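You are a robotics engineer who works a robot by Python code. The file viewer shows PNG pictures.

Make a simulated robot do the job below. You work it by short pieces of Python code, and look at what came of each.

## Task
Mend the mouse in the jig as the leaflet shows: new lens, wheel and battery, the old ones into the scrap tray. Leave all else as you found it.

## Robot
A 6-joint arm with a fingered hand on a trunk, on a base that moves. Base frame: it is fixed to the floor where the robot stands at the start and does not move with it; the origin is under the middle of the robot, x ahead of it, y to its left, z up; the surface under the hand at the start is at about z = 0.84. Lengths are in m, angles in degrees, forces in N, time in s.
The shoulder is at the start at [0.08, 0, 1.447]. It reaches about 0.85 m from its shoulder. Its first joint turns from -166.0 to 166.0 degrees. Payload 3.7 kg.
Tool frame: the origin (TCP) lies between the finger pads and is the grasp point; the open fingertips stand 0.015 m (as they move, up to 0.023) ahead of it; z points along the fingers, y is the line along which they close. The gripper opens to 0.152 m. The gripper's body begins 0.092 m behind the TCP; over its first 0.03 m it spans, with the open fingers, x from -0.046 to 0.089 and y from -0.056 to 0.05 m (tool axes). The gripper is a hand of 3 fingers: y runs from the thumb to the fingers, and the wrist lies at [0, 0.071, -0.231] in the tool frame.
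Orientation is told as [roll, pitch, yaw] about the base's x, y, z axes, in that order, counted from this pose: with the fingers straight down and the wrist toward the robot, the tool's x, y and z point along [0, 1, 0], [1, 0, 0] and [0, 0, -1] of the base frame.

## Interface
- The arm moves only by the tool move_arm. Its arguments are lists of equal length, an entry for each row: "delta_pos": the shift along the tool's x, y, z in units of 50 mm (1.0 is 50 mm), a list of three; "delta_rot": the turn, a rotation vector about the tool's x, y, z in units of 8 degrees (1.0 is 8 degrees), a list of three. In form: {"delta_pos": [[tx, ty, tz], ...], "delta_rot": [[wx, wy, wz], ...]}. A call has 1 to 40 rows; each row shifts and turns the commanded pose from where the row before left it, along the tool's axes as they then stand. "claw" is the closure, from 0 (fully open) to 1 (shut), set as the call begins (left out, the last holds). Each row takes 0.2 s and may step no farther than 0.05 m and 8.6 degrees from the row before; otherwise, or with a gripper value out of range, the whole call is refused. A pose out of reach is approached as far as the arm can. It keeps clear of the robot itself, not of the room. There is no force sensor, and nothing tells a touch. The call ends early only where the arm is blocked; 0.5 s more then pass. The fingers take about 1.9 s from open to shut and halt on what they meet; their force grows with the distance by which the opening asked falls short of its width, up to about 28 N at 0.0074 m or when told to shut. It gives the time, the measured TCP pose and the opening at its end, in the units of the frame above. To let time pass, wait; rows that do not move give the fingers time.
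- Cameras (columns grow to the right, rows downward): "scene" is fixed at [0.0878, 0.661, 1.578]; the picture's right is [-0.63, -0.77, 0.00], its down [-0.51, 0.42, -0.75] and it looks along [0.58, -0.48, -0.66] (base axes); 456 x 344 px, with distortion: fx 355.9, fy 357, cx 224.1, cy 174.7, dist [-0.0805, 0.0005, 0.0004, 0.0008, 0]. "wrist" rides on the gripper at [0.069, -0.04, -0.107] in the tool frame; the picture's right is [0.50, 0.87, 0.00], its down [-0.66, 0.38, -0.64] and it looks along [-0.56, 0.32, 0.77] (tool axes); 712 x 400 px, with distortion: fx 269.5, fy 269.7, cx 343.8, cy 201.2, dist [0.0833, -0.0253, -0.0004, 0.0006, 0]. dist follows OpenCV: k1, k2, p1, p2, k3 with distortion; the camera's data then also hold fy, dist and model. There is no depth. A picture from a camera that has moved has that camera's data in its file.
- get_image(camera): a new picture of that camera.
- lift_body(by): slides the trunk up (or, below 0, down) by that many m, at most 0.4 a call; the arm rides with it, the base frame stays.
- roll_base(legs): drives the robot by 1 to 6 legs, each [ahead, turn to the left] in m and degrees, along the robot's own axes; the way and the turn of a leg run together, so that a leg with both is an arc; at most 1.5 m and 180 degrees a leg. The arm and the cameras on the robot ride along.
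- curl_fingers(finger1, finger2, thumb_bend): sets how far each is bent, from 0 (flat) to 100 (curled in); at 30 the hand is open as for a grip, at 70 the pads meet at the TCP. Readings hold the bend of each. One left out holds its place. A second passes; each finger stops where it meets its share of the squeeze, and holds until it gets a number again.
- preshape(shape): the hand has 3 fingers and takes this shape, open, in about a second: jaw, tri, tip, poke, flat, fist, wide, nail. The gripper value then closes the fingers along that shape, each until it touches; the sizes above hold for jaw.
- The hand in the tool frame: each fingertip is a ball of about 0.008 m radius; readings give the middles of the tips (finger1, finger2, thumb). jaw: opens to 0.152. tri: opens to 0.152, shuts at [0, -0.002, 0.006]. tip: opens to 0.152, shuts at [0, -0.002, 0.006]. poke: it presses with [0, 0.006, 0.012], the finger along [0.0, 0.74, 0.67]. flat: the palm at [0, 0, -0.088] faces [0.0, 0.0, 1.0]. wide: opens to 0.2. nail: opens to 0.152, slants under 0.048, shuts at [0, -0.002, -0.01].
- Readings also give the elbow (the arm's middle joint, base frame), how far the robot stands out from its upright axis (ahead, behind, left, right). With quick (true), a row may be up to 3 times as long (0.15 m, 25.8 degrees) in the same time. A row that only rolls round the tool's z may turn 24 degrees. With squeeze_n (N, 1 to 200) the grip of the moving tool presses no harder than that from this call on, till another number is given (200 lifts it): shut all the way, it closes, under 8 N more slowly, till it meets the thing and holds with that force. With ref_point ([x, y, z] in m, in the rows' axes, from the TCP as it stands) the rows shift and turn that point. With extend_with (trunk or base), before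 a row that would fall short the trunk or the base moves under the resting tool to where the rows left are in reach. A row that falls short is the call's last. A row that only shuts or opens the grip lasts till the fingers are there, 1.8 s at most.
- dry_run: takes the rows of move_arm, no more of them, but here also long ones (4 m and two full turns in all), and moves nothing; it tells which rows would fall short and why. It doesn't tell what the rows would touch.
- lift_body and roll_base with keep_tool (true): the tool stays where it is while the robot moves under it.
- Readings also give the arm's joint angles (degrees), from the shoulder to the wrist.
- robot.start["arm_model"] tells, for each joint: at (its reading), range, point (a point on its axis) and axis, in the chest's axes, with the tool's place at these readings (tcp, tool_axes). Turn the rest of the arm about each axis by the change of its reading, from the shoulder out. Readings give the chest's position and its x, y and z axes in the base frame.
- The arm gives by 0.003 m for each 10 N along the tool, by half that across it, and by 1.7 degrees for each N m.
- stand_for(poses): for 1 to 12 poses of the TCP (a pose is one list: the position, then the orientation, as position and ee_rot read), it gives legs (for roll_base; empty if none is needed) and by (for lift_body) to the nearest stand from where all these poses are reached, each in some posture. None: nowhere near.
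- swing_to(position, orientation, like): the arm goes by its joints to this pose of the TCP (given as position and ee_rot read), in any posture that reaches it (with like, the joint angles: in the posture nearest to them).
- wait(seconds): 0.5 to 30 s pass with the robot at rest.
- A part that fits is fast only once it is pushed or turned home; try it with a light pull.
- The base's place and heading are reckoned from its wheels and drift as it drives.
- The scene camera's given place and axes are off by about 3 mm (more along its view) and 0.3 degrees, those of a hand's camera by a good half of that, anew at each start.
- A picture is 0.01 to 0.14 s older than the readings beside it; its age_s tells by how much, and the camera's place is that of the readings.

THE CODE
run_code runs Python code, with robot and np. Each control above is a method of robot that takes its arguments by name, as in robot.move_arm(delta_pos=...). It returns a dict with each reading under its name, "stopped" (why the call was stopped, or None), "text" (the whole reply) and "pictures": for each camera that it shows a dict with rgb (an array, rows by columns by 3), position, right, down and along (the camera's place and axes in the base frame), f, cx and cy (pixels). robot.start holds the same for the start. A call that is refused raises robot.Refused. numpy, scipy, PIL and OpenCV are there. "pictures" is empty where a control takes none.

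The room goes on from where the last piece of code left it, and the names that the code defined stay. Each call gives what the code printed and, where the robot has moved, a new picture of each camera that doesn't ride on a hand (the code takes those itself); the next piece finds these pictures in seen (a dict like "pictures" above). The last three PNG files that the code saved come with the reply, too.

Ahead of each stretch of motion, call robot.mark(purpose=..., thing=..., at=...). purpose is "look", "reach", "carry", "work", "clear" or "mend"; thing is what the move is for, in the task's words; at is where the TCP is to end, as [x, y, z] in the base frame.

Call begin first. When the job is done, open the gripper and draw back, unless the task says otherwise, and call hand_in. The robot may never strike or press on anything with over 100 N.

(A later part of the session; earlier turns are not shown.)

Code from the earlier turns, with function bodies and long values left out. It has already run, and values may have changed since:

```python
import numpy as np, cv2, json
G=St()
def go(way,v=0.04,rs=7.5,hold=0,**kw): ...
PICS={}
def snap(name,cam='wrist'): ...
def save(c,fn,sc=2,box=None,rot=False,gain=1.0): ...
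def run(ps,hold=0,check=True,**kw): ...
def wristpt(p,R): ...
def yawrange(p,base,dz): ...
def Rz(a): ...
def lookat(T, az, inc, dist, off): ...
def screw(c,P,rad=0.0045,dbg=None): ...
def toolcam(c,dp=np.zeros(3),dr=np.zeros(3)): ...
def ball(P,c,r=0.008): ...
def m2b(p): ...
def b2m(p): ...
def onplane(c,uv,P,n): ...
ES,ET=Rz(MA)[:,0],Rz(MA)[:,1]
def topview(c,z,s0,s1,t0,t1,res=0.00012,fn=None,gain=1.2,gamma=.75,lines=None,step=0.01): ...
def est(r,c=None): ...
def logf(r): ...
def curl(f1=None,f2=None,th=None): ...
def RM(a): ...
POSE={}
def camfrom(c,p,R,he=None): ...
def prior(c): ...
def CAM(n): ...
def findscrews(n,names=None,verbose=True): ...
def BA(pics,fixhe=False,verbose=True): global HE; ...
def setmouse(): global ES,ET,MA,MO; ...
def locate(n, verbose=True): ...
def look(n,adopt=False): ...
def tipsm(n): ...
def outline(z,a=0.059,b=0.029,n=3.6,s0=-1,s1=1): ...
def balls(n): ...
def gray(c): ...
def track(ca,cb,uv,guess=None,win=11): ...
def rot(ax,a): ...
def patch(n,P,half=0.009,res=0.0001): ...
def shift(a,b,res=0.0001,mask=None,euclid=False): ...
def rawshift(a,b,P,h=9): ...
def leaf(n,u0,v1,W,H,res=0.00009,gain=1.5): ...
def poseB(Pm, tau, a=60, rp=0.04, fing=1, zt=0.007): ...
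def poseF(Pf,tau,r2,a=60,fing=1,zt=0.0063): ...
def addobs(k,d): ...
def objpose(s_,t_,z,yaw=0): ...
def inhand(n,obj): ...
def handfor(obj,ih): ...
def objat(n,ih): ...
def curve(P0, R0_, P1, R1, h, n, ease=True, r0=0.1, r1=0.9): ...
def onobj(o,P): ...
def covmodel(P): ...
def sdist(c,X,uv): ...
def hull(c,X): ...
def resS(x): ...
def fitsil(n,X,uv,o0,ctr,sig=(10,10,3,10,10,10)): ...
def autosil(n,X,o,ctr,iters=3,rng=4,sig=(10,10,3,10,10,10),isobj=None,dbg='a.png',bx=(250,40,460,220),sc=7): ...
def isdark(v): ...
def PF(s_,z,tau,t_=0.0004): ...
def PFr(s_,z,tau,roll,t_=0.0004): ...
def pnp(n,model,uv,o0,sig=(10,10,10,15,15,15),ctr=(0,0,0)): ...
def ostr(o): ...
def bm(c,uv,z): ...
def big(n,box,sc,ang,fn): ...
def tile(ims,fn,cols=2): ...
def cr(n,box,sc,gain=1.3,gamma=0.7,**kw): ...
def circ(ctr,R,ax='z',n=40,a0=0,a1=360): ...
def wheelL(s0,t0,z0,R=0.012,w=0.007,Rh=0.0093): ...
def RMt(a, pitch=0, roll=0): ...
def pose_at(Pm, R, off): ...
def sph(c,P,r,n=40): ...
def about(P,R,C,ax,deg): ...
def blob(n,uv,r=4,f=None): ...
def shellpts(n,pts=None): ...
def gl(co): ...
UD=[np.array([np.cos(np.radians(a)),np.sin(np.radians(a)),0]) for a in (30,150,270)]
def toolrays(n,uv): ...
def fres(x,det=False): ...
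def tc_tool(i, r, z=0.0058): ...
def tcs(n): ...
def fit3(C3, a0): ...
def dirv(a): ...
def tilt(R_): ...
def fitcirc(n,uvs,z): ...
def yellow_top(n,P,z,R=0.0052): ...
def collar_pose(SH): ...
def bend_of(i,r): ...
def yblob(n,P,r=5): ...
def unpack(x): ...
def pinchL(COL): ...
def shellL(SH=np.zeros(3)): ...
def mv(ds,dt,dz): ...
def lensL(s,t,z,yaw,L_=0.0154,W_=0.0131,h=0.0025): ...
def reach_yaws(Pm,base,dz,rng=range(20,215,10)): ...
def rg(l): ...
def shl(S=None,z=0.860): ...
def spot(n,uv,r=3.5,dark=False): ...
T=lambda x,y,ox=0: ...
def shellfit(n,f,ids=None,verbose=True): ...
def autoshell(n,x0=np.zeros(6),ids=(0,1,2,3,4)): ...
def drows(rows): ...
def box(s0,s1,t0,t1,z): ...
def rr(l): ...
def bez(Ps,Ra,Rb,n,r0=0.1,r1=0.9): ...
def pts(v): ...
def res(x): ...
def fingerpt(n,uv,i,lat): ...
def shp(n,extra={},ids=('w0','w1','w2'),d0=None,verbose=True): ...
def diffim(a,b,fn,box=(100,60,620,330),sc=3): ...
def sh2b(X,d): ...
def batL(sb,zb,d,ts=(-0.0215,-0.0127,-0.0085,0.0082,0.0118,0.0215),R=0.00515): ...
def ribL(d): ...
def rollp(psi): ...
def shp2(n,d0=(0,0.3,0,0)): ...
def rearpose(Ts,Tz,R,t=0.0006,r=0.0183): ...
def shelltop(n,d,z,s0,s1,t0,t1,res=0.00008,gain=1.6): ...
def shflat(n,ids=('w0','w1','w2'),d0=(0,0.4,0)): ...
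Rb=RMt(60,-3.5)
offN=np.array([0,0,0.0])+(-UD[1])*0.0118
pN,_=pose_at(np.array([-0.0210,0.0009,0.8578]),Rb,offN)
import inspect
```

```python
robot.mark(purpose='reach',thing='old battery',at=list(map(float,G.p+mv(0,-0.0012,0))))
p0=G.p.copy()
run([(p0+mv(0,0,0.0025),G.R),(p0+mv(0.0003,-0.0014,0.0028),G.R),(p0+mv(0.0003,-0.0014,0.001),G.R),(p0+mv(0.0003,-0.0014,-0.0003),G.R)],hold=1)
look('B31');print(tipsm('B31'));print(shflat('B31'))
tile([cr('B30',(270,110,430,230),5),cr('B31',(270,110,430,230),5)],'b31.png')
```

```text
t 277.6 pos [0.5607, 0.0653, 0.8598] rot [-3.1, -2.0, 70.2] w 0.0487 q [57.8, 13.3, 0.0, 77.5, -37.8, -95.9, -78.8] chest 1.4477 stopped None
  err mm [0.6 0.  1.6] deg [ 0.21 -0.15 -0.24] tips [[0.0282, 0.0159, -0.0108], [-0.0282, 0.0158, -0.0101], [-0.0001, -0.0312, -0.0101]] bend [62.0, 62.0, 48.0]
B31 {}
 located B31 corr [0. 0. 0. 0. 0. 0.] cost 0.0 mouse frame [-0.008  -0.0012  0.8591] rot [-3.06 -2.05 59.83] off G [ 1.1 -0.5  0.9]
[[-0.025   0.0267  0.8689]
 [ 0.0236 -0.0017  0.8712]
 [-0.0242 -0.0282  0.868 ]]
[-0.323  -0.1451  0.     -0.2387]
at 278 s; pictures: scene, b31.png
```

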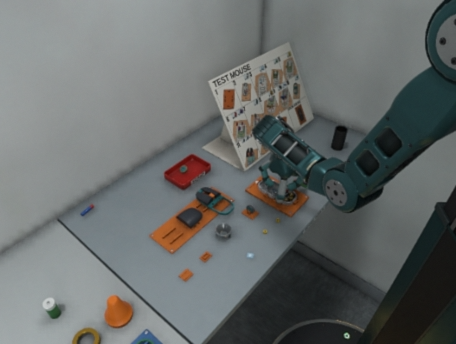

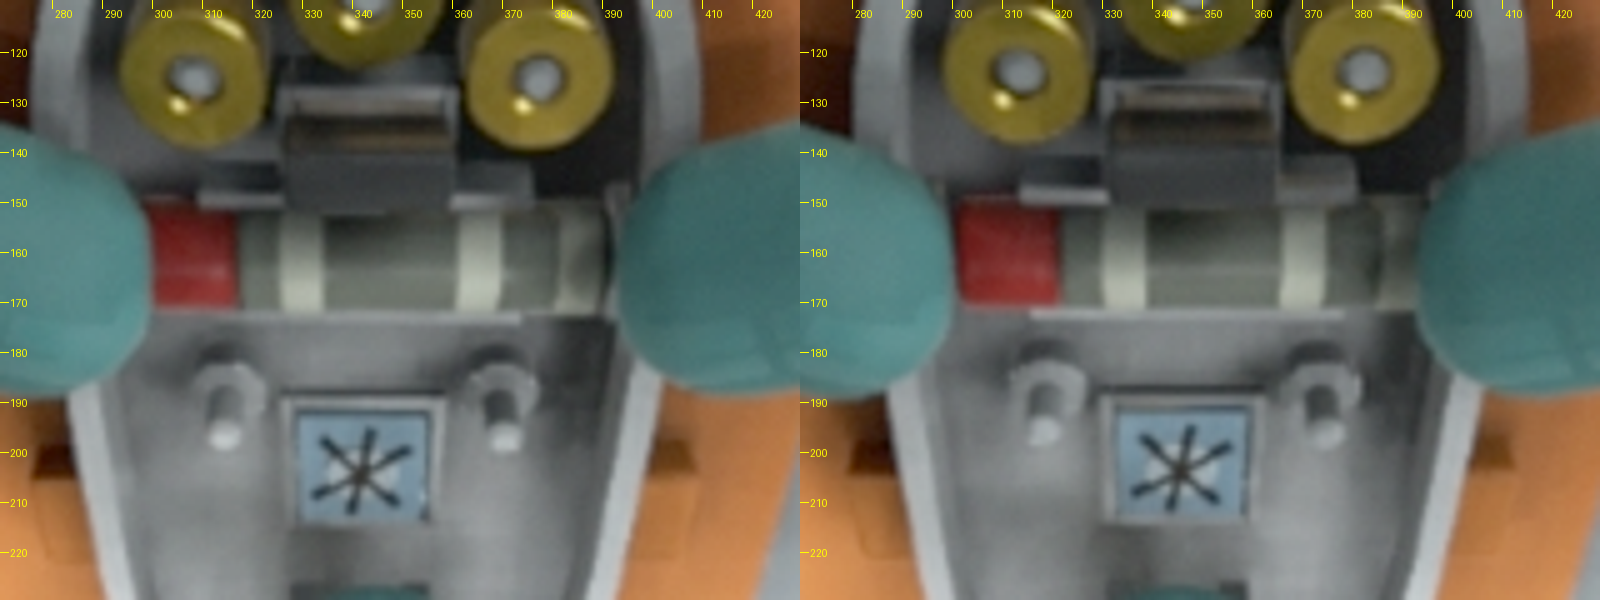

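```python
robot.mark(purpose='reach',thing='old battery',at=list(map(float,G.p)))
C=m2b(np.array([-0.022,-0.024,0.860]))
p1,R1=about(G.p,G.R,C,ES,-1.1)
print((p1-G.p)*1000)
run([(p1,R1)],hold=1)
look('B32');print(tipsm('B32'))
run([],hold=2,claw=1.0,squeeze_n=5)
look('B33');print(tipsm('B33'));print(shflat('B33'))
tile([cr('B32',(270,110,430,230),5),cr('B33',(270,110,430,230),5)],'b33.png')
```

```text
[ 0.0069 -0.0379 -0.4508]
t 278.3 pos [0.5605, 0.0656, 0.8595] rot [-3.5, -1.1, 70.3] w 0.0487 q [57.2, 12.9, 0.0, 77.7, -38.6, -95.8, -78.0] chest 1.4477 stopped None
  err mm [0.4 0.4 1.7] deg [ 0.31 -0.03 -0.15] tips [[0.0282, 0.0159, -0.0108], [-0.0282, 0.0158, -0.0101], [-0.0003, -0.0328, -0.01]] bend [62.0, 62.0, 48.0]
B32 {}
 located B32 corr [0. 0. 0. 0. 0. 0.] cost 0.0 mouse frame [-0.0083  0.0002  0.8586] rot [-3.56 -1.22 59.94] off G [0.5 0.8 0.9]
[[-0.0254  0.0282  0.868 ]
 [ 0.0233 -0.0002  0.8708]
 [-0.0251 -0.0282  0.8679]]
t 279.2 pos [0.5603, 0.0656, 0.8595] rot [-3.5, -1.1, 70.3] w 0.0434 q [57.2, 12.9, 0.0, 77.7, -38.6, -95.9, -78.1] chest 1.4477 stopped None
  err mm [0.2 0.4 1.7] deg [ 0.31 -0.03 -0.15] tips [[0.0263, 0.0153, -0.0103], [-0.0203, 0.0113, -0.0101], [-0.0006, -0.0314, -0.0105]] bend [63.0, 68.0, 48.0]
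B33 {}
 located B33 corr [0. 0. 0. 0. 0. 0.] cost 0.0 mouse frame [-0.0085  0.0002  0.8587] rot [-3.54 -1.21 59.93] off G [0.3 0.8 0.9]
[[-0.0241  0.0267  0.8676]
 [ 0.0141 -0.0001  0.8702]
 [-0.0243 -0.0272  0.8685]]
[-0.0725 -0.0796  0.     -0.8112]
at 279 s; pictures: scene, b33.png
```

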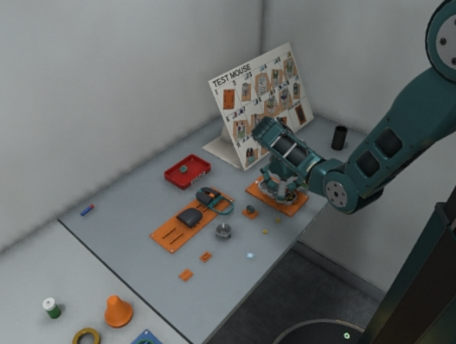

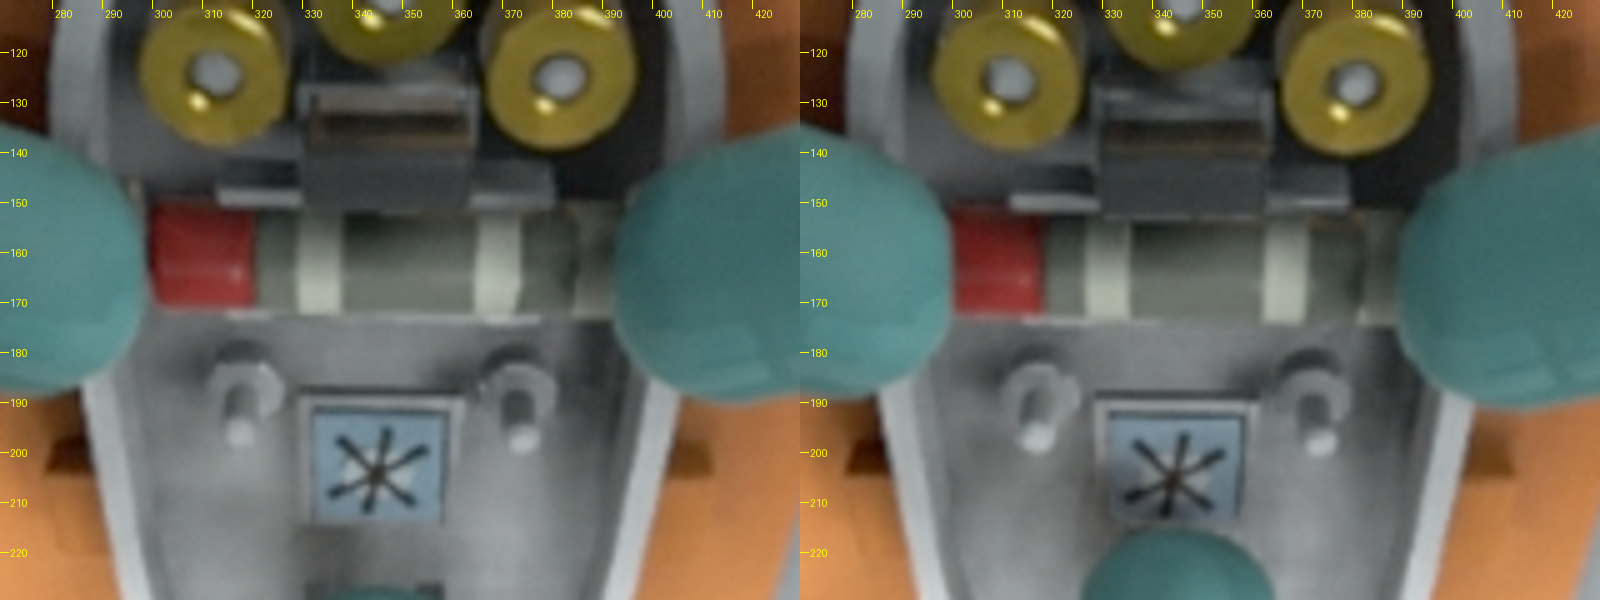

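```python
robot.mark(purpose='carry',thing='old battery',at=list(map(float,G.p+mv(0,0,0.007))))
p0=G.p.copy()
run([(p0+mv(0,0,z),G.R) for z in (0.001,0.0025,0.0045,0.0065)],hold=0)
look('B34');print(tipsm('B34'));print(shflat('B34'))
tile([cr('B33',(270,100,430,230),5),cr('B34',(270,100,430,230),5)],'b34.png')
```

```text
t 280.5 pos [0.56, 0.0658, 0.8635] rot [-3.7, -1.2, 70.2] w 0.0355 q [57.1, 12.7, 0.0, 79.2, -38.8, -96.8, -78.7] chest 1.4477 stopped None
  err mm [-0.1  0.6 -0.8] deg [ 0.34 -0.25 -0.25] tips [[0.0265, 0.016, -0.01], [-0.0065, 0.0025, -0.0103], [0.0005, -0.0328, -0.0096]] bend [62.0, 75.0, 48.0]
B34 {}
 located B34 corr [0. 0. 0. 0. 0. 0.] cost 0.0 mouse frame [-0.0086 -0.0006  0.8636] rot [-3.73 -1.22 59.87] off G [ 0.4 -0.  -0.7]
[[-0.0241  0.0267  0.8721]
 [-0.0024 -0.0016  0.8743]
 [-0.0261 -0.0286  0.8724]]
[-0.9151 -0.8132  0.     -0.7353]
at 281 s; pictures: scene, b34.png
```

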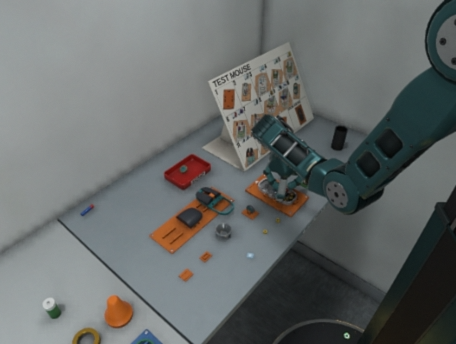

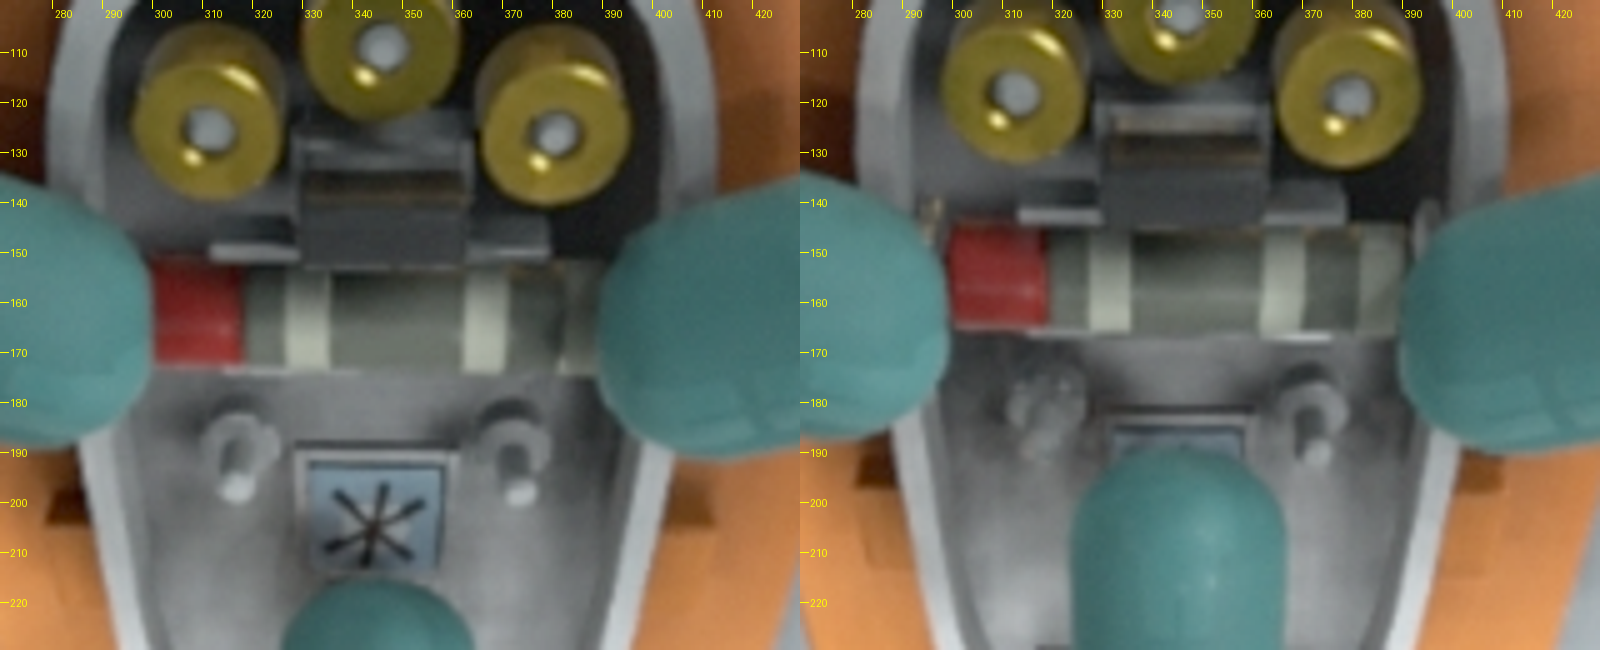

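```python
r=robot.get_image(camera='wrist')
print({k:v for k,v in r.items() if k in ('clock','position','fingertips','bend','grip_width')})
look('B35')
tile([cr('B34',(270,100,430,230),5),cr('B35',(270,100,430,230),5)],'b35.png')
```

```text
{}
B35 {}
 located B35 corr [0. 0. 0. 0. 0. 0.] cost 0.0 mouse frame [-0.0086 -0.0006  0.8635] rot [-3.73 -1.22 59.87] off G [ 0.4 -0.  -0.8]
at 283 s; pictures: b35.png
```

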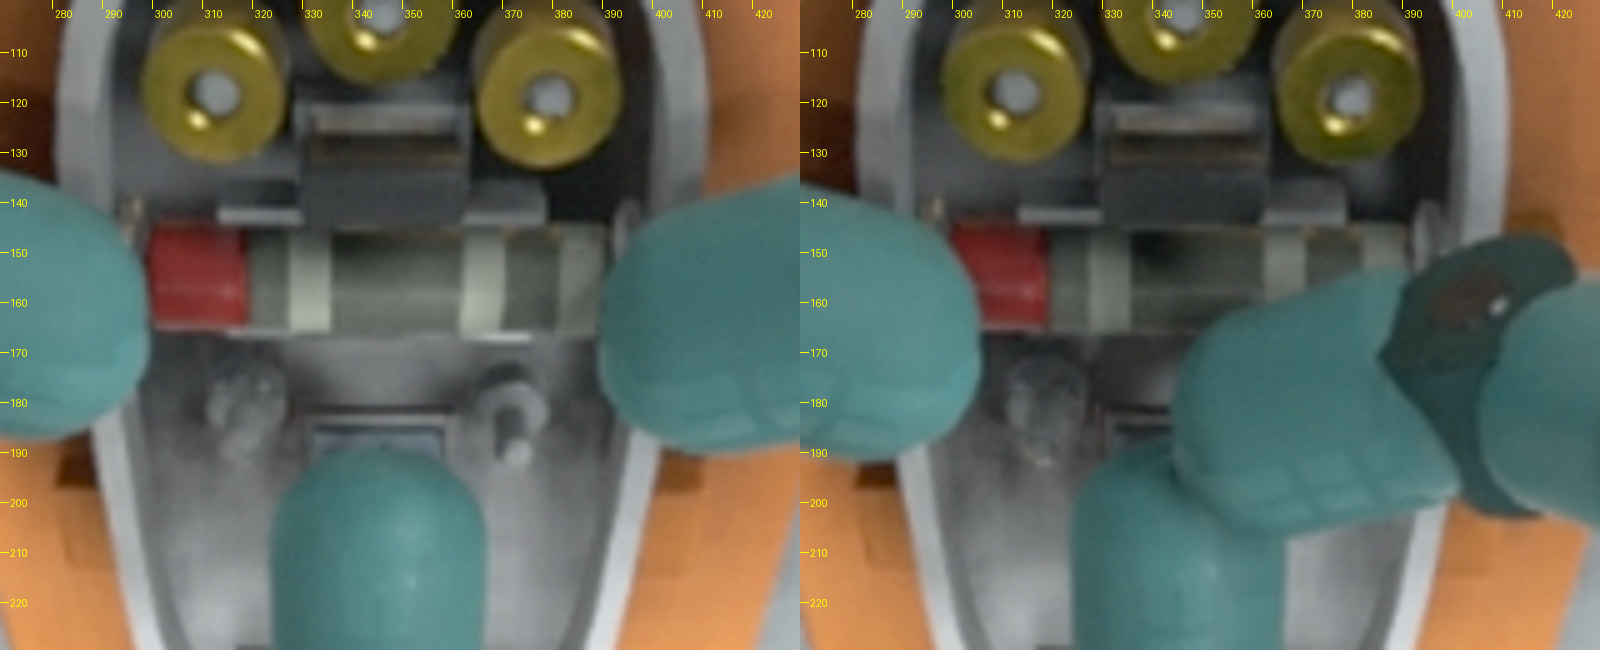

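```python
r=robot.wait(seconds=0.5);G.last=r
print(r['text'])
look('B36');print(tipsm('B36'))
tile([cr('B35',(270,100,430,230),5),cr('B36',(270,100,430,230),5)],'b35.png')
```

```text
clock: 285.4
position: [0.5601, 0.0658, 0.8635]
ee_rot: [-3.7, -1.2, 70.2]
grip_width: 0.0236
shape: nail
bend: [75.0, 76.0, 49.0]
fingertips: [[0.0071, 0.0045, -0.0089], [-0.0049, 0.0034, -0.0098], [0.0002, -0.0293, -0.0093]]
joint angles: [57.1, 12.8, 0.0, 79.1, -38.8, -96.8, -78.7]
elbow: [0.3092, 0.163, 1.1214]
trunk travel left (down, up): [-0.808, 0.032]
robot x, y, heading: [0.1471, 0.1152, 50.4]
stands out: [0.344, 0.268, 0.304, 0.396]
chest position: [0.1479, 0.1158, 1.4477]
chest axes: [[0.6377, 0.7703, 0.0], [-0.7703, 0.6377, 0.0001], [0.0001, -0.0001, 1.0]]
B36 {}
 located B36 corr [0. 0. 0. 0. 0. 0.] cost 0.0 mouse frame [-0.0085 -0.0006  0.8635] rot [-3.73 -1.22 59.87] off G [ 0.4 -0.  -0.8]
[[-0.013   0.007   0.872 ]
 [-0.0032  0.      0.8737]
 [-0.024  -0.0257  0.8721]]
at 286 s; pictures: scene, b35.png
```

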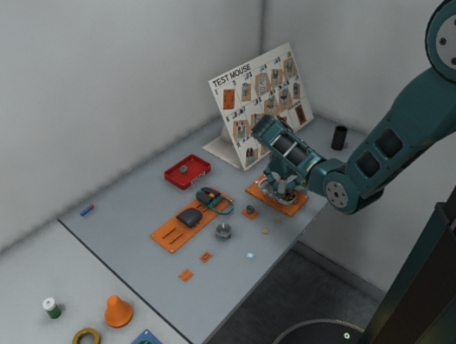

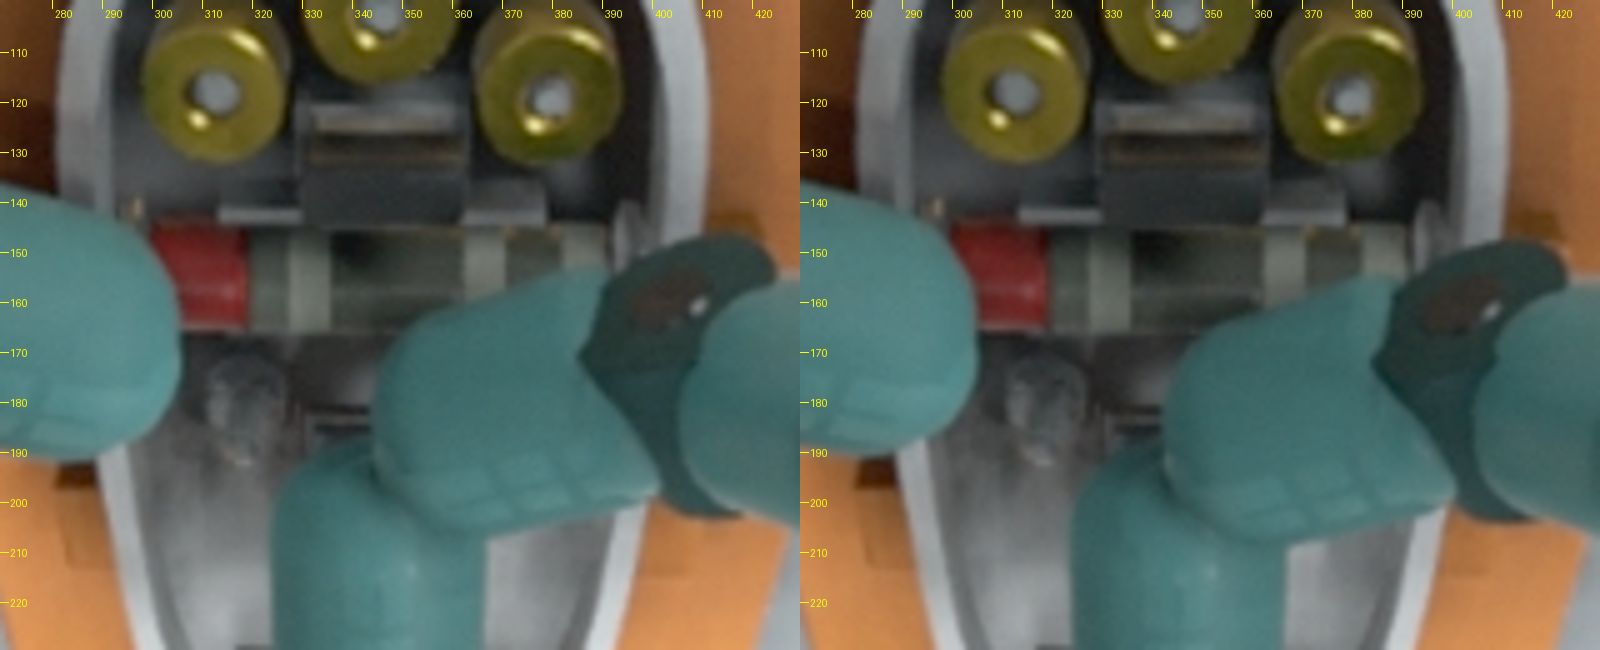

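```python
robot.mark(purpose='mend',thing='old battery',at=list(map(float,G.p+mv(0,0,-0.0065))))
p0=G.p.copy()
run([(p0,G.R)],hold=1,claw=0.675,squeeze_n=10)
look('B37');print(tipsm('B37'))
tile([cr('B32',(270,100,430,230),5),cr('B37',(270,100,430,230),5)],'b37.png')
```

```text
t 286.9 pos [0.5601, 0.0658, 0.8635] rot [-3.7, -1.2, 70.2] w 0.0491 q [57.1, 12.8, 0.0, 79.1, -38.8, -96.8, -78.7] chest 1.4477 stopped None
  err mm [-0.   0.6 -0.8] deg [ 0.34 -0.25 -0.25] tips [[0.0274, 0.0158, -0.0088], [-0.0277, 0.0157, -0.0084], [0.0004, -0.033, -0.0095]] bend [61.0, 61.0, 48.0]
B37 {}
 located B37 corr [0. 0. 0. 0. 0. 0.] cost 0.0 mouse frame [-0.0085 -0.0006  0.8635] rot [-3.74 -1.22 59.87] off G [ 0.4 -0.  -0.8]
[[-0.0248  0.0269  0.8708]
 [ 0.0227 -0.0008  0.874 ]
 [-0.0261 -0.0288  0.8723]]
at 287 s; pictures: scene, b37.png
```

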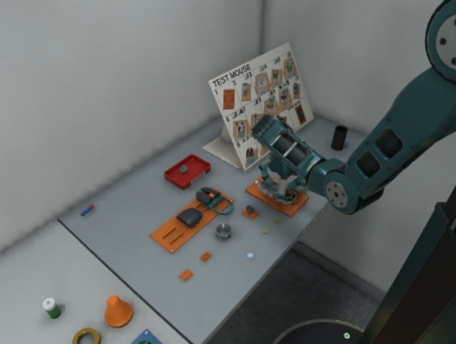

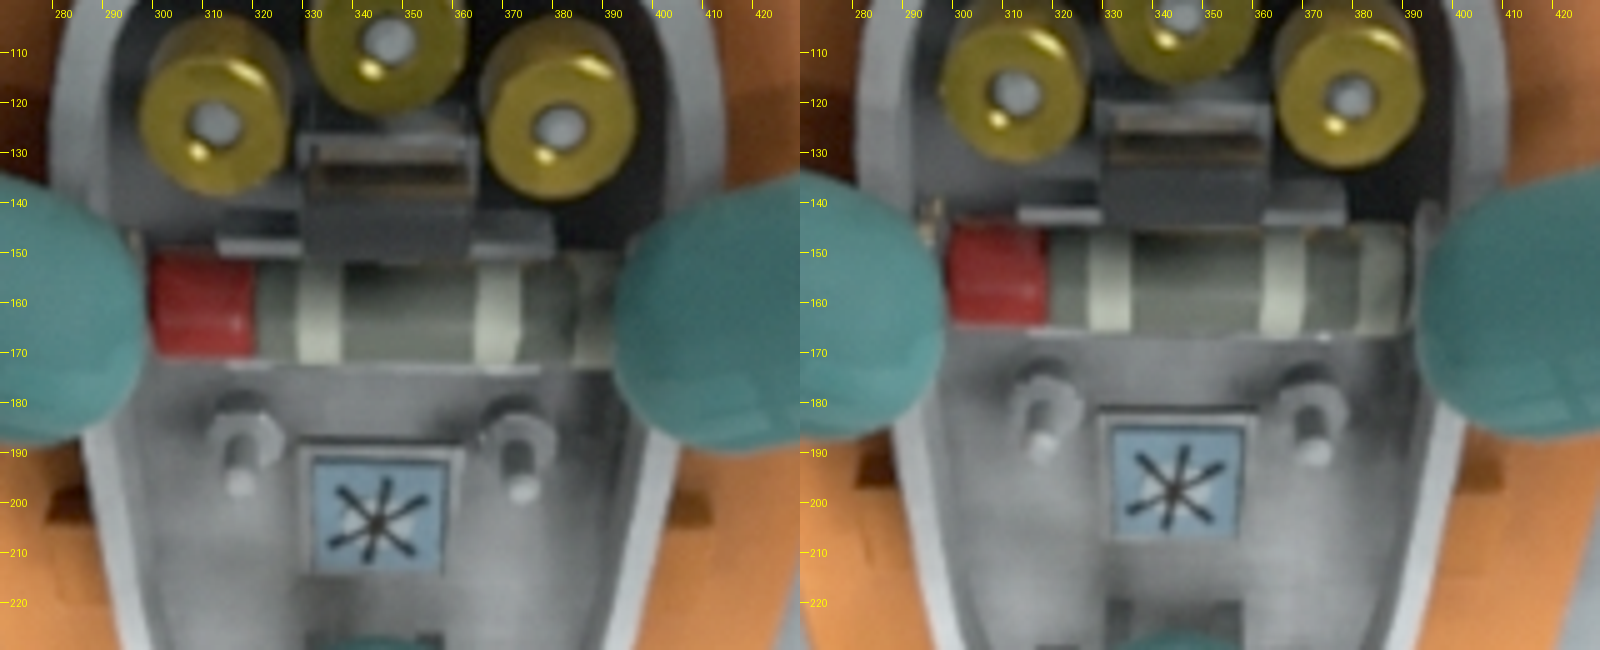

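```python
robot.mark(purpose='reach',thing='old battery',at=list(map(float,G.p+mv(0,0,-0.0055))))
p0=G.p.copy()
run([(p0+mv(0,0,z),G.R) for z in (-0.002,-0.004,-0.0055)],hold=1)
look('B38');print(tipsm('B38'))
tile([cr('B32',(270,100,430,230),5),cr('B38',(270,100,430,230),5)],'b37.png')
```

```text
t 287.8 pos [0.5602, 0.0671, 0.8605] rot [-3.7, -1.2, 70.2] w 0.0485 q [57.1, 12.8, 0.0, 78.0, -38.6, -96.0, -78.0] chest 1.4478 stopped None
  err mm [0.1 1.9 1.7] deg [ 0.34 -0.25 -0.25] tips [[0.0277, 0.0161, -0.0089], [-0.0277, 0.0157, -0.0084], [0.0004, -0.033, -0.0095]] bend [62.0, 61.0, 48.0]
B38 {}
 located B38 corr [0. 0. 0. 0. 0. 0.] cost 0.0 mouse frame [-0.009   0.0005  0.8599] rot [-3.71 -1.25 59.87] off G [-0.3  1.   1.1]
[[-0.0254  0.0284  0.8673]
 [ 0.0222  0.0003  0.8704]
 [-0.0266 -0.0277  0.8686]]
at 288 s; pictures: scene, b37.png
```

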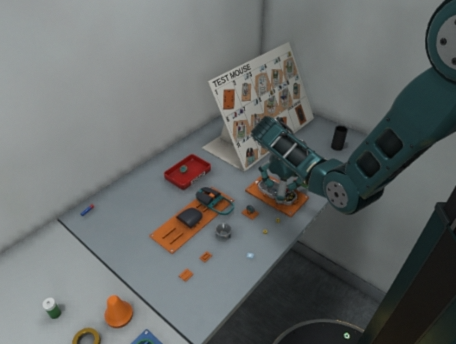

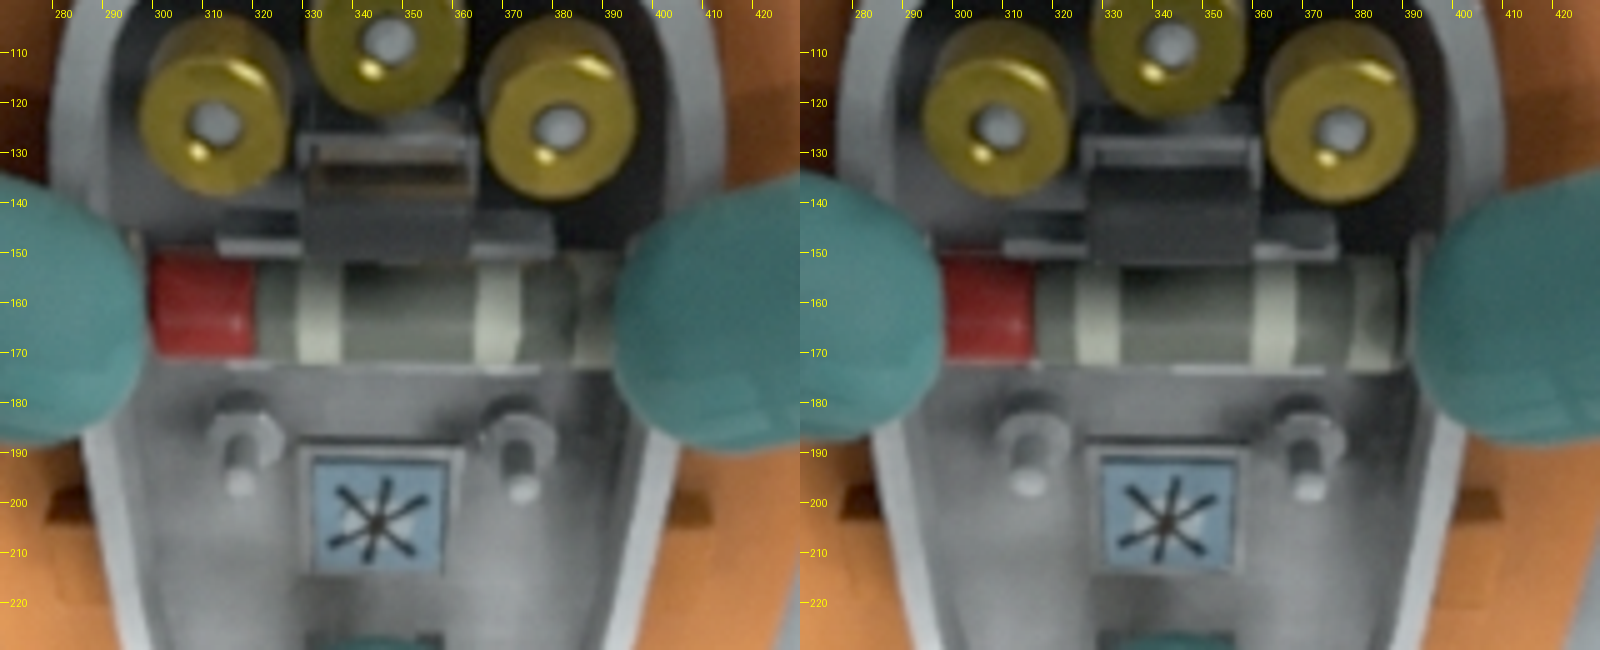

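```python
robot.mark(purpose='reach',thing='old battery',at=list(map(float,G.p)))
r=curl(68,61,53)
look('B39');print(tipsm('B39'))
tile([cr('B38',(270,100,430,230),5),cr('B39',(270,100,430,230),5)],'b39.png')
```

```text
t 289.1 pos [0.5586, 0.0642, 0.862] rot [-3.7, -0.9, 70.0] w 0.0357 q [57.2, 12.8, 0.0, 78.4, -39.0, -96.3, -78.3] chest 1.4483 stopped None
  err mm [-1.5 -1.   3.2] deg [ 0.06 -0.15 -0.45] tips [[0.027, 0.0161, -0.0083], [-0.0201, 0.0118, -0.0054], [-0.0005, -0.027, -0.0073]] bend [62.0, 66.0, 54.0]
[(62.0, np.float64(0.0314), -0.0083), (66.0, np.float64(0.0233), -0.0054), (54.0, np.float64(0.027), -0.0073)]
B39 {'jRL': array([1.3, 1.3]), 'jRR': array([2. , 0.7])}
 located B39 corr [-0.2 -0.5  0.1 -0.3  0.   1.3] cost 1.7 mouse frame [-0.0106 -0.002   0.8617] rot [-3.69 -0.97 59.75] off G [-1.4 -1.7  3. ]
[[-0.0263  0.0257  0.8686]
 [ 0.0123 -0.0018  0.8686]
 [-0.0242 -0.0254  0.8686]]
at 289 s; pictures: scene, b39.png
```

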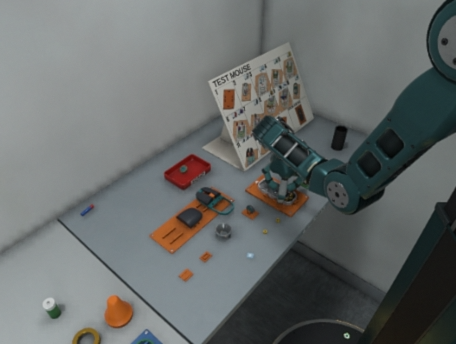

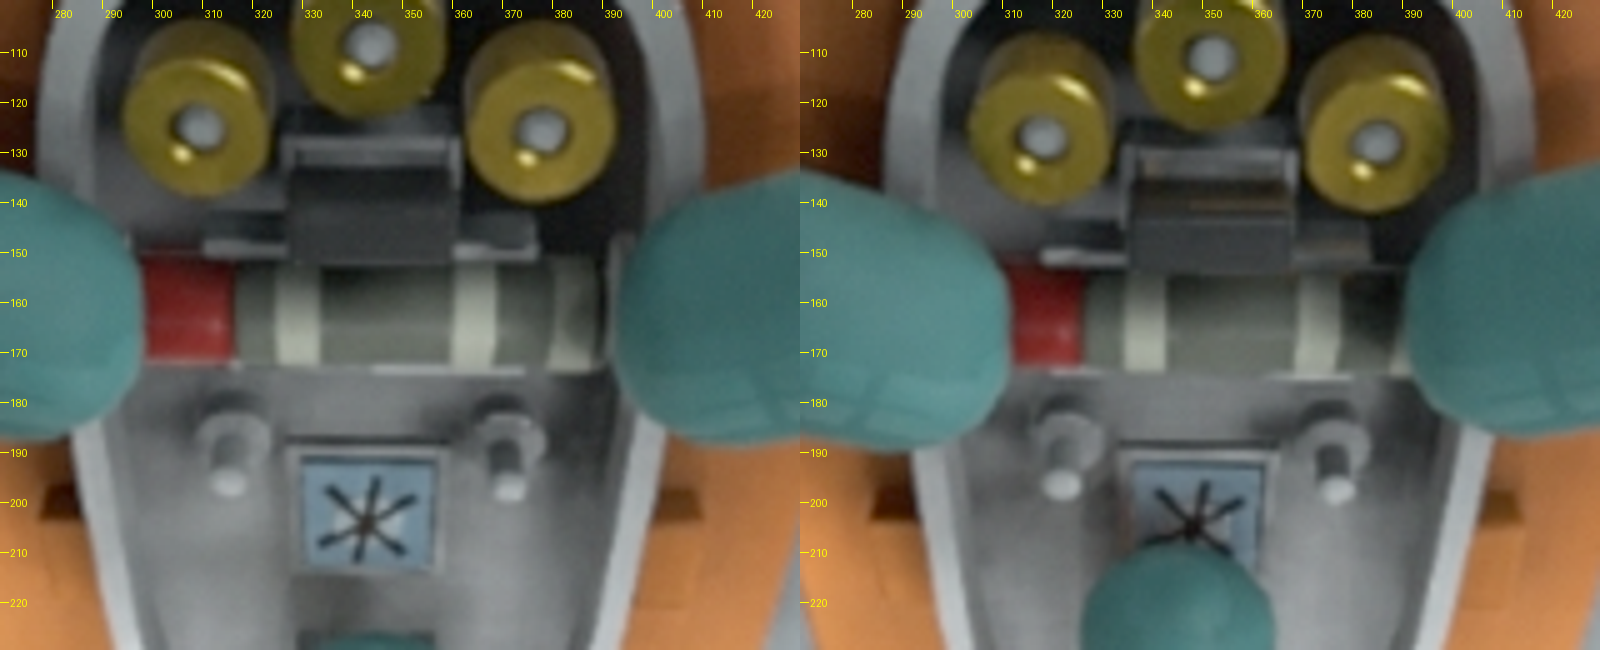

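```python
robot.mark(purpose='carry',thing='old battery',at=list(map(float,G.p+mv(0,0,0.008))))
look('B40')
p0=G.p.copy()
run([(p0+mv(-0.0003*k,-0.0003*k,z),G.R) for k,z in enumerate((0.0015,0.003,0.0045,0.006,0.0075))],hold=0)
look('B41');print(tipsm('B41'))
tile([cr('B40',(270,100,430,230),5),cr('B41',(270,100,430,230),5)],'b41.png')
```

```text
B40 {'jRL': array([1.3, 1.3]), 'jRR': array([2.1, 0.7])}
 located B40 corr [-0.2 -0.5  0.1 -0.3  0.   1.3] cost 1.7 mouse frame [-0.0106 -0.002   0.8617] rot [-3.69 -0.98 59.74] off G [-1.4 -1.7  3. ]
t 290.6 pos [0.5584, 0.065, 0.8659] rot [-3.8, -1.3, 70.4] w 0.0338 q [57.4, 12.4, 0.0, 79.9, -38.8, -97.0, -79.2] chest 1.4482 stopped None
  err mm [-0.8  1.1 -0.4] deg [ 0.4  -0.37 -0.05] tips [[0.0242, 0.0143, -0.0072], [-0.0146, 0.0091, -0.0004], [0.0005, -0.0268, -0.0062]] bend [63.0, 68.0, 53.0]
B41 {'jRL': array([ 2.4, -2.3]), 'jRR': array([ 2.8, -2. ])}
 located B41 corr [ 0.6 -0.8  0.7 -0.1  0.3 -0.2] cost 4.3 mouse frame [-0.0102 -0.0013  0.8661] rot [-3.71 -1.24 59.94] off G [-0.1  0.4 -0.2]
[[-0.0244  0.0233  0.872 ]
 [ 0.007  -0.0008  0.8676]
 [-0.0244 -0.0242  0.8717]]
at 291 s; pictures: scene, b41.png
```

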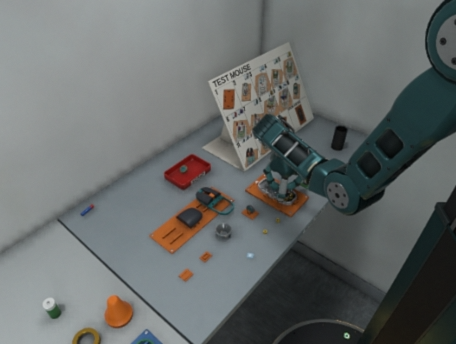

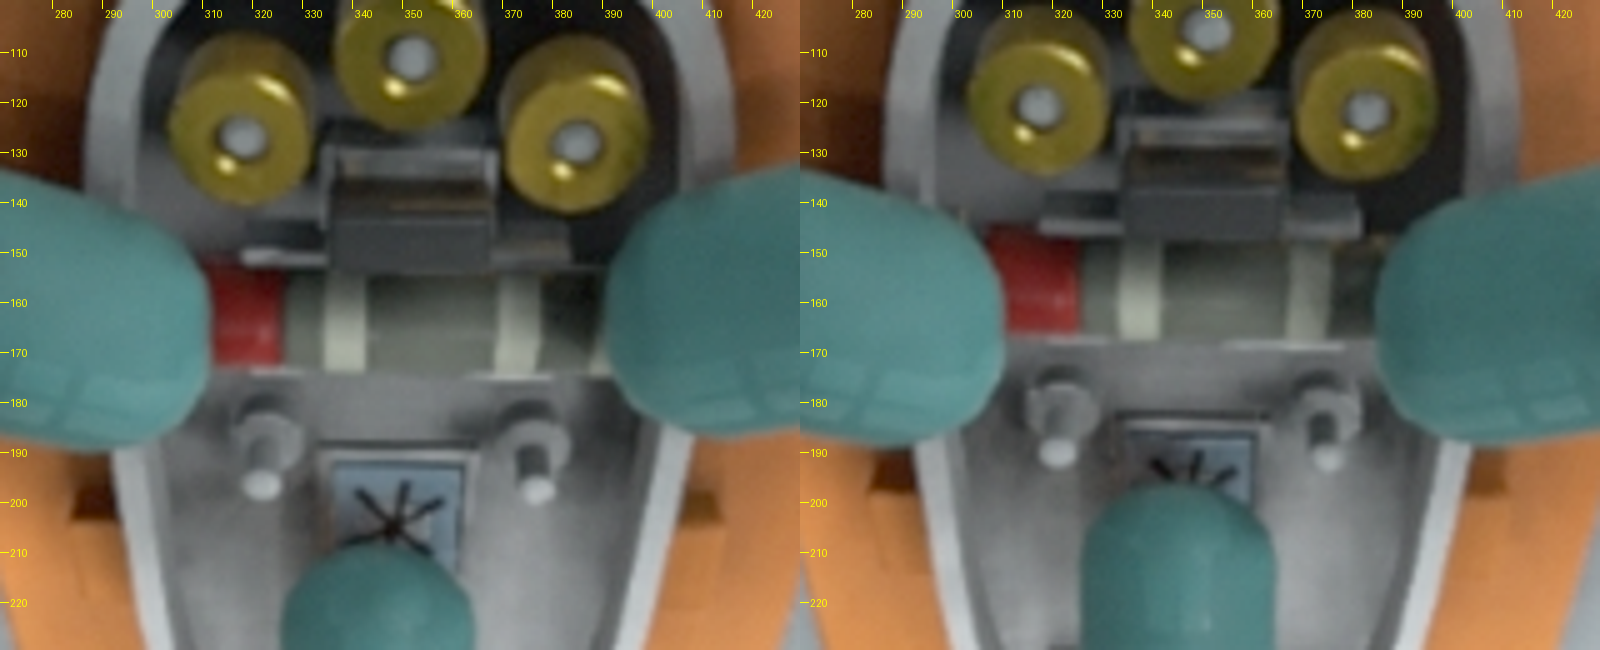

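```python
r=robot.wait(seconds=0.5);G.last=r
print(r['text'])
look('B42');print(tipsm('B42'))
tile([cr('B41',(270,100,430,230),5),cr('B42',(270,100,430,230),5)],'b41.png')
```

```text
clock: 291.1
position: [0.5584, 0.0649, 0.8657]
ee_rot: [-3.8, -1.3, 70.4]
grip_width: 0.0338
shape: fingers
bend: [63.0, 65.0, 54.0]
fingertips: [[0.0242, 0.0143, -0.0072], [-0.0181, 0.0104, 0.0015], [0.0005, -0.0268, -0.0062]]
joint angles: [57.4, 12.4, 0.0, 79.9, -38.8, -97.0, -79.2]
elbow: [0.3081, 0.1644, 1.1214]
trunk travel left (down, up): [-0.808, 0.032]
robot x, y, heading: [0.1471, 0.1152, 50.4]
stands out: [0.342, 0.268, 0.304, 0.398]
chest position: [0.1485, 0.1151, 1.4482]
chest axes: [[0.6377, 0.7702, 0.0001], [-0.7702, 0.6377, 0.0001], [0.0, -0.0001, 1.0]]
B42 {'jRL': array([ 2.3, -2.6]), 'jRR': array([ 2.6, -2.2])}
 located B42 corr [ 0.7 -0.7  0.7 -0.1  0.3 -0.3] cost 4.3 mouse frame [-0.0101 -0.0014  0.866 ] rot [-3.7  -1.24 59.94] off G [-0.1  0.4 -0.3]
[[-0.0243  0.0232  0.8719]
 [ 0.0108 -0.0015  0.8659]
 [-0.0244 -0.0242  0.8715]]
at 291 s; pictures: scene, b41.png
```

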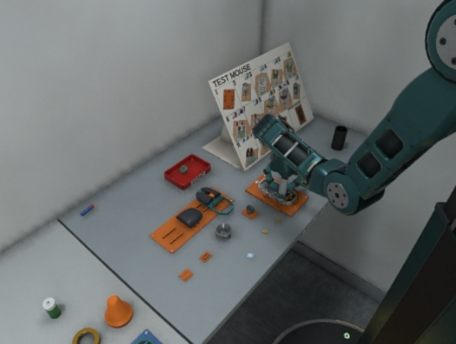

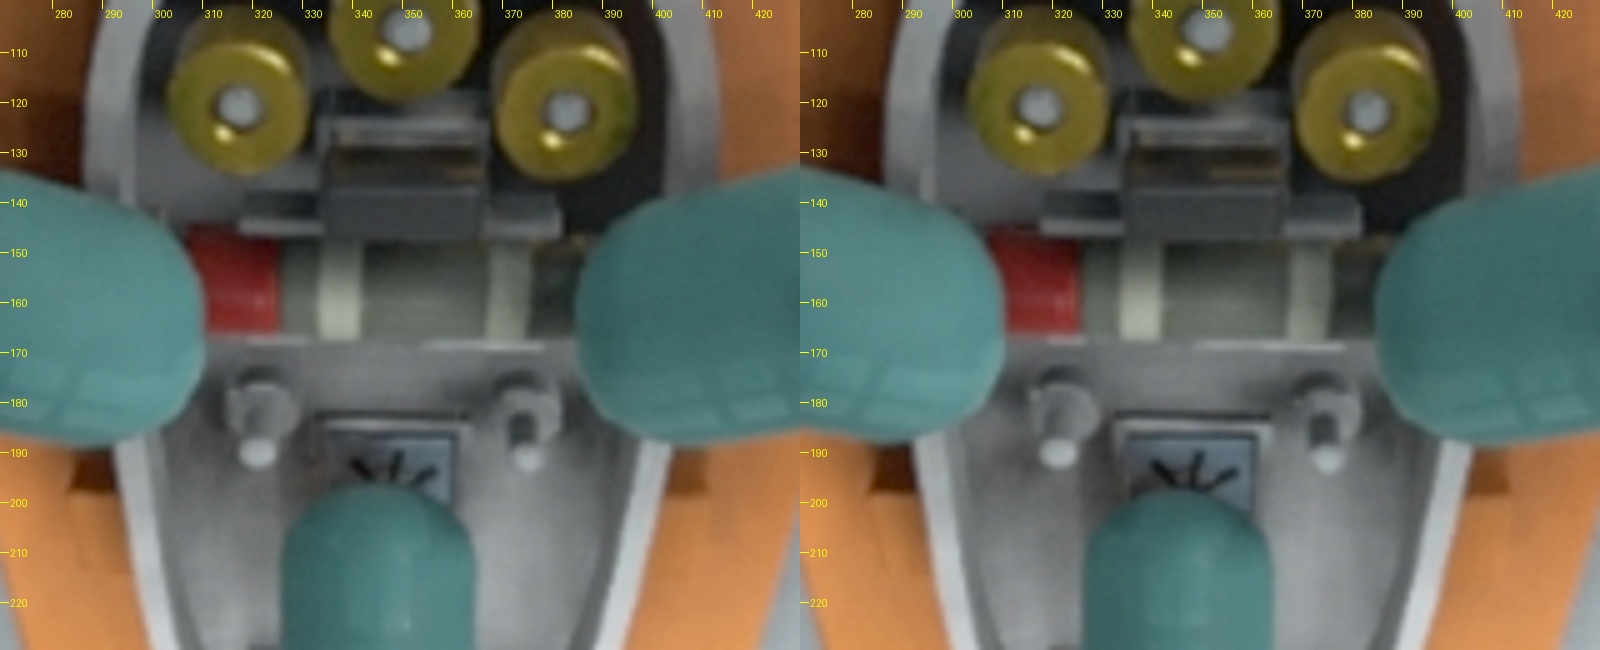

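```python
pc=m2b(np.array([-0.0088,-0.0004,0.8585]))
robot.mark(purpose='mend',thing='old battery',at=list(map(float,pc)))
p0=G.p.copy()
run([(p0+mv(0.0004,0.0004,0.005),G.R),(pc+mv(0,0,0.016),G.R)],hold=3,claw=0.675,squeeze_n=4)
look('B43');print(tipsm('B43'));print(G.last['shape'])
tile([cr('B37',(270,80,430,230),5),cr('B43',(270,80,430,230),5)],'b43.png')
```

```text
t 292.2 pos [0.5611, 0.0657, 0.8741] rot [-3.8, -1.3, 70.4] w 0.0493 q [57.1, 12.5, 0.0, 81.5, -39.0, -98.5, -80.1] chest 1.4482 stopped None
  err mm [ 0.9  0.3 -0.4] deg [ 0.4  -0.37 -0.05] tips [[0.0284, 0.0173, -0.0091], [-0.0278, 0.0163, -0.0089], [0.0003, -0.0327, -0.0096]] bend [61.0, 61.0, 48.0]
B43 {}
 located B43 corr [0. 0. 0. 0. 0. 0.] cost 0.0 mouse frame [-0.0081  0.0002  0.8732] rot [-3.76 -1.27 59.92] off G [ 0.5  0.8 -1.3]
[[-0.0246  0.0296  0.8808]
 [ 0.0234  0.0005  0.8843]
 [-0.0254 -0.0278  0.882 ]]
nail
at 292 s; pictures: scene, b43.png
```

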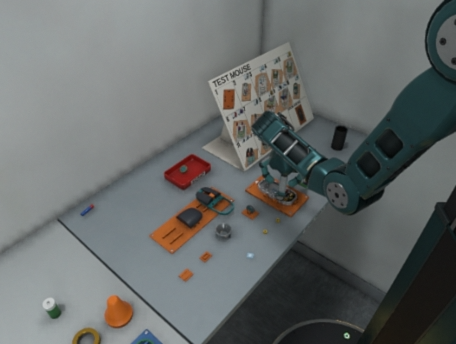

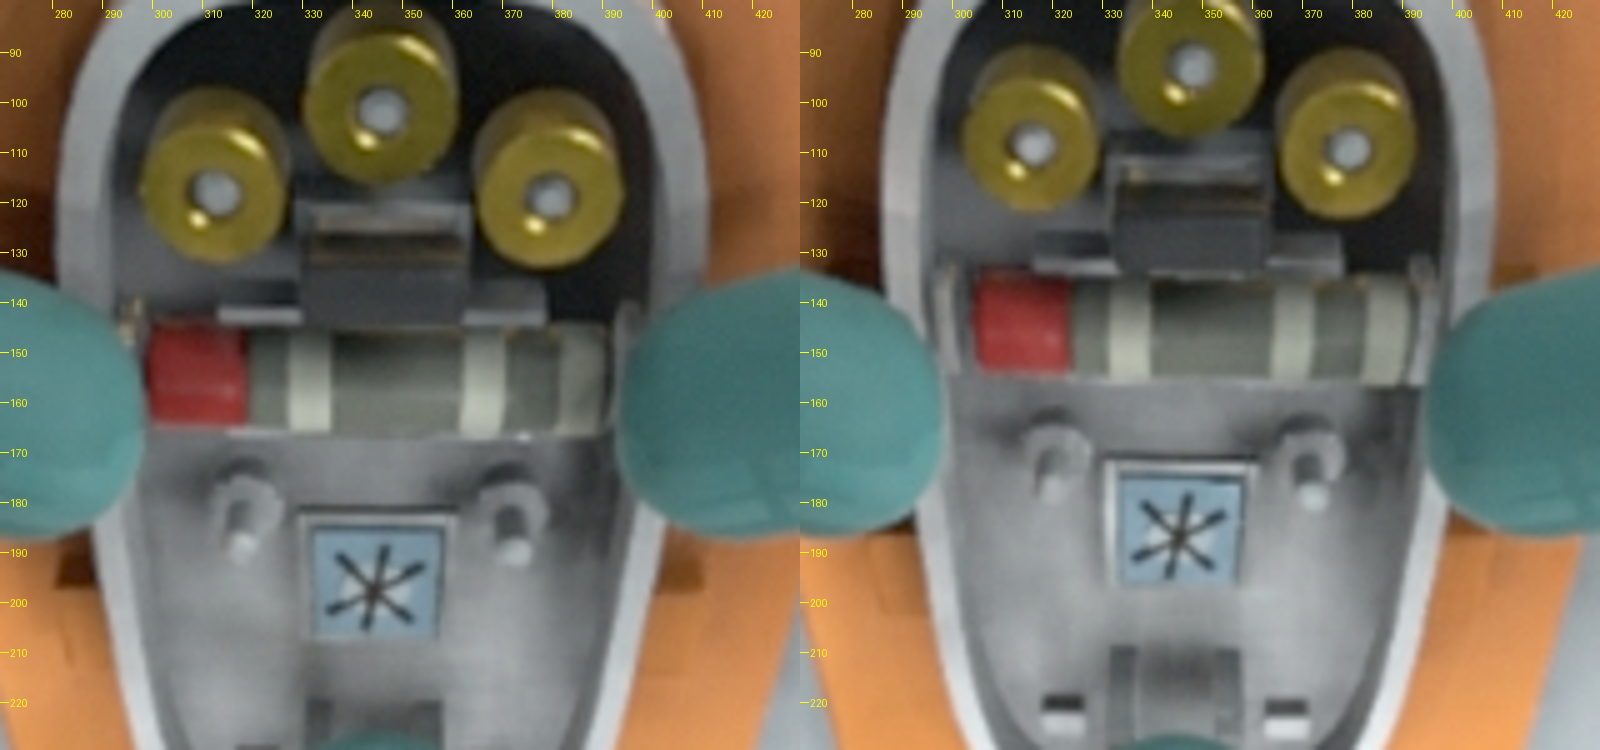

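```python
robot.mark(purpose='reach',thing='old battery',at=list(map(float,pc)))
run([(pc+mv(0,0,z),G.R) for z in (0.010,0.005,0.002,0.0003)],hold=1)
look('B44');print(tipsm('B44'))
tile([cr('B38',(270,100,430,230),5),cr('B44',(270,100,430,230),5)],'b44.png')
```

```text
t 293.4 pos [0.5607, 0.066, 0.8597] rot [-3.8, -1.3, 70.4] w 0.0487 q [57.2, 12.9, 0.0, 78.0, -38.7, -96.0, -78.1] chest 1.4482 stopped None
  err mm [0.5 0.6 0.9] deg [ 0.4  -0.37 -0.05] tips [[0.0288, 0.016, -0.0102], [-0.0278, 0.0163, -0.0089], [0.0003, -0.0327, -0.0096]] bend [61.0, 61.0, 48.0]
B44 {}
 located B44 corr [0. 0. 0. 0. 0. 0.] cost 0.0 mouse frame [-0.0084 -0.0004  0.8593] rot [-3.77 -1.3  59.97] off G [0.4 0.1 0.5]
[[-0.026   0.028   0.868 ]
 [ 0.0231 -0.0001  0.8704]
 [-0.0257 -0.0284  0.8681]]
at 293 s; pictures: scene, b44.png
```

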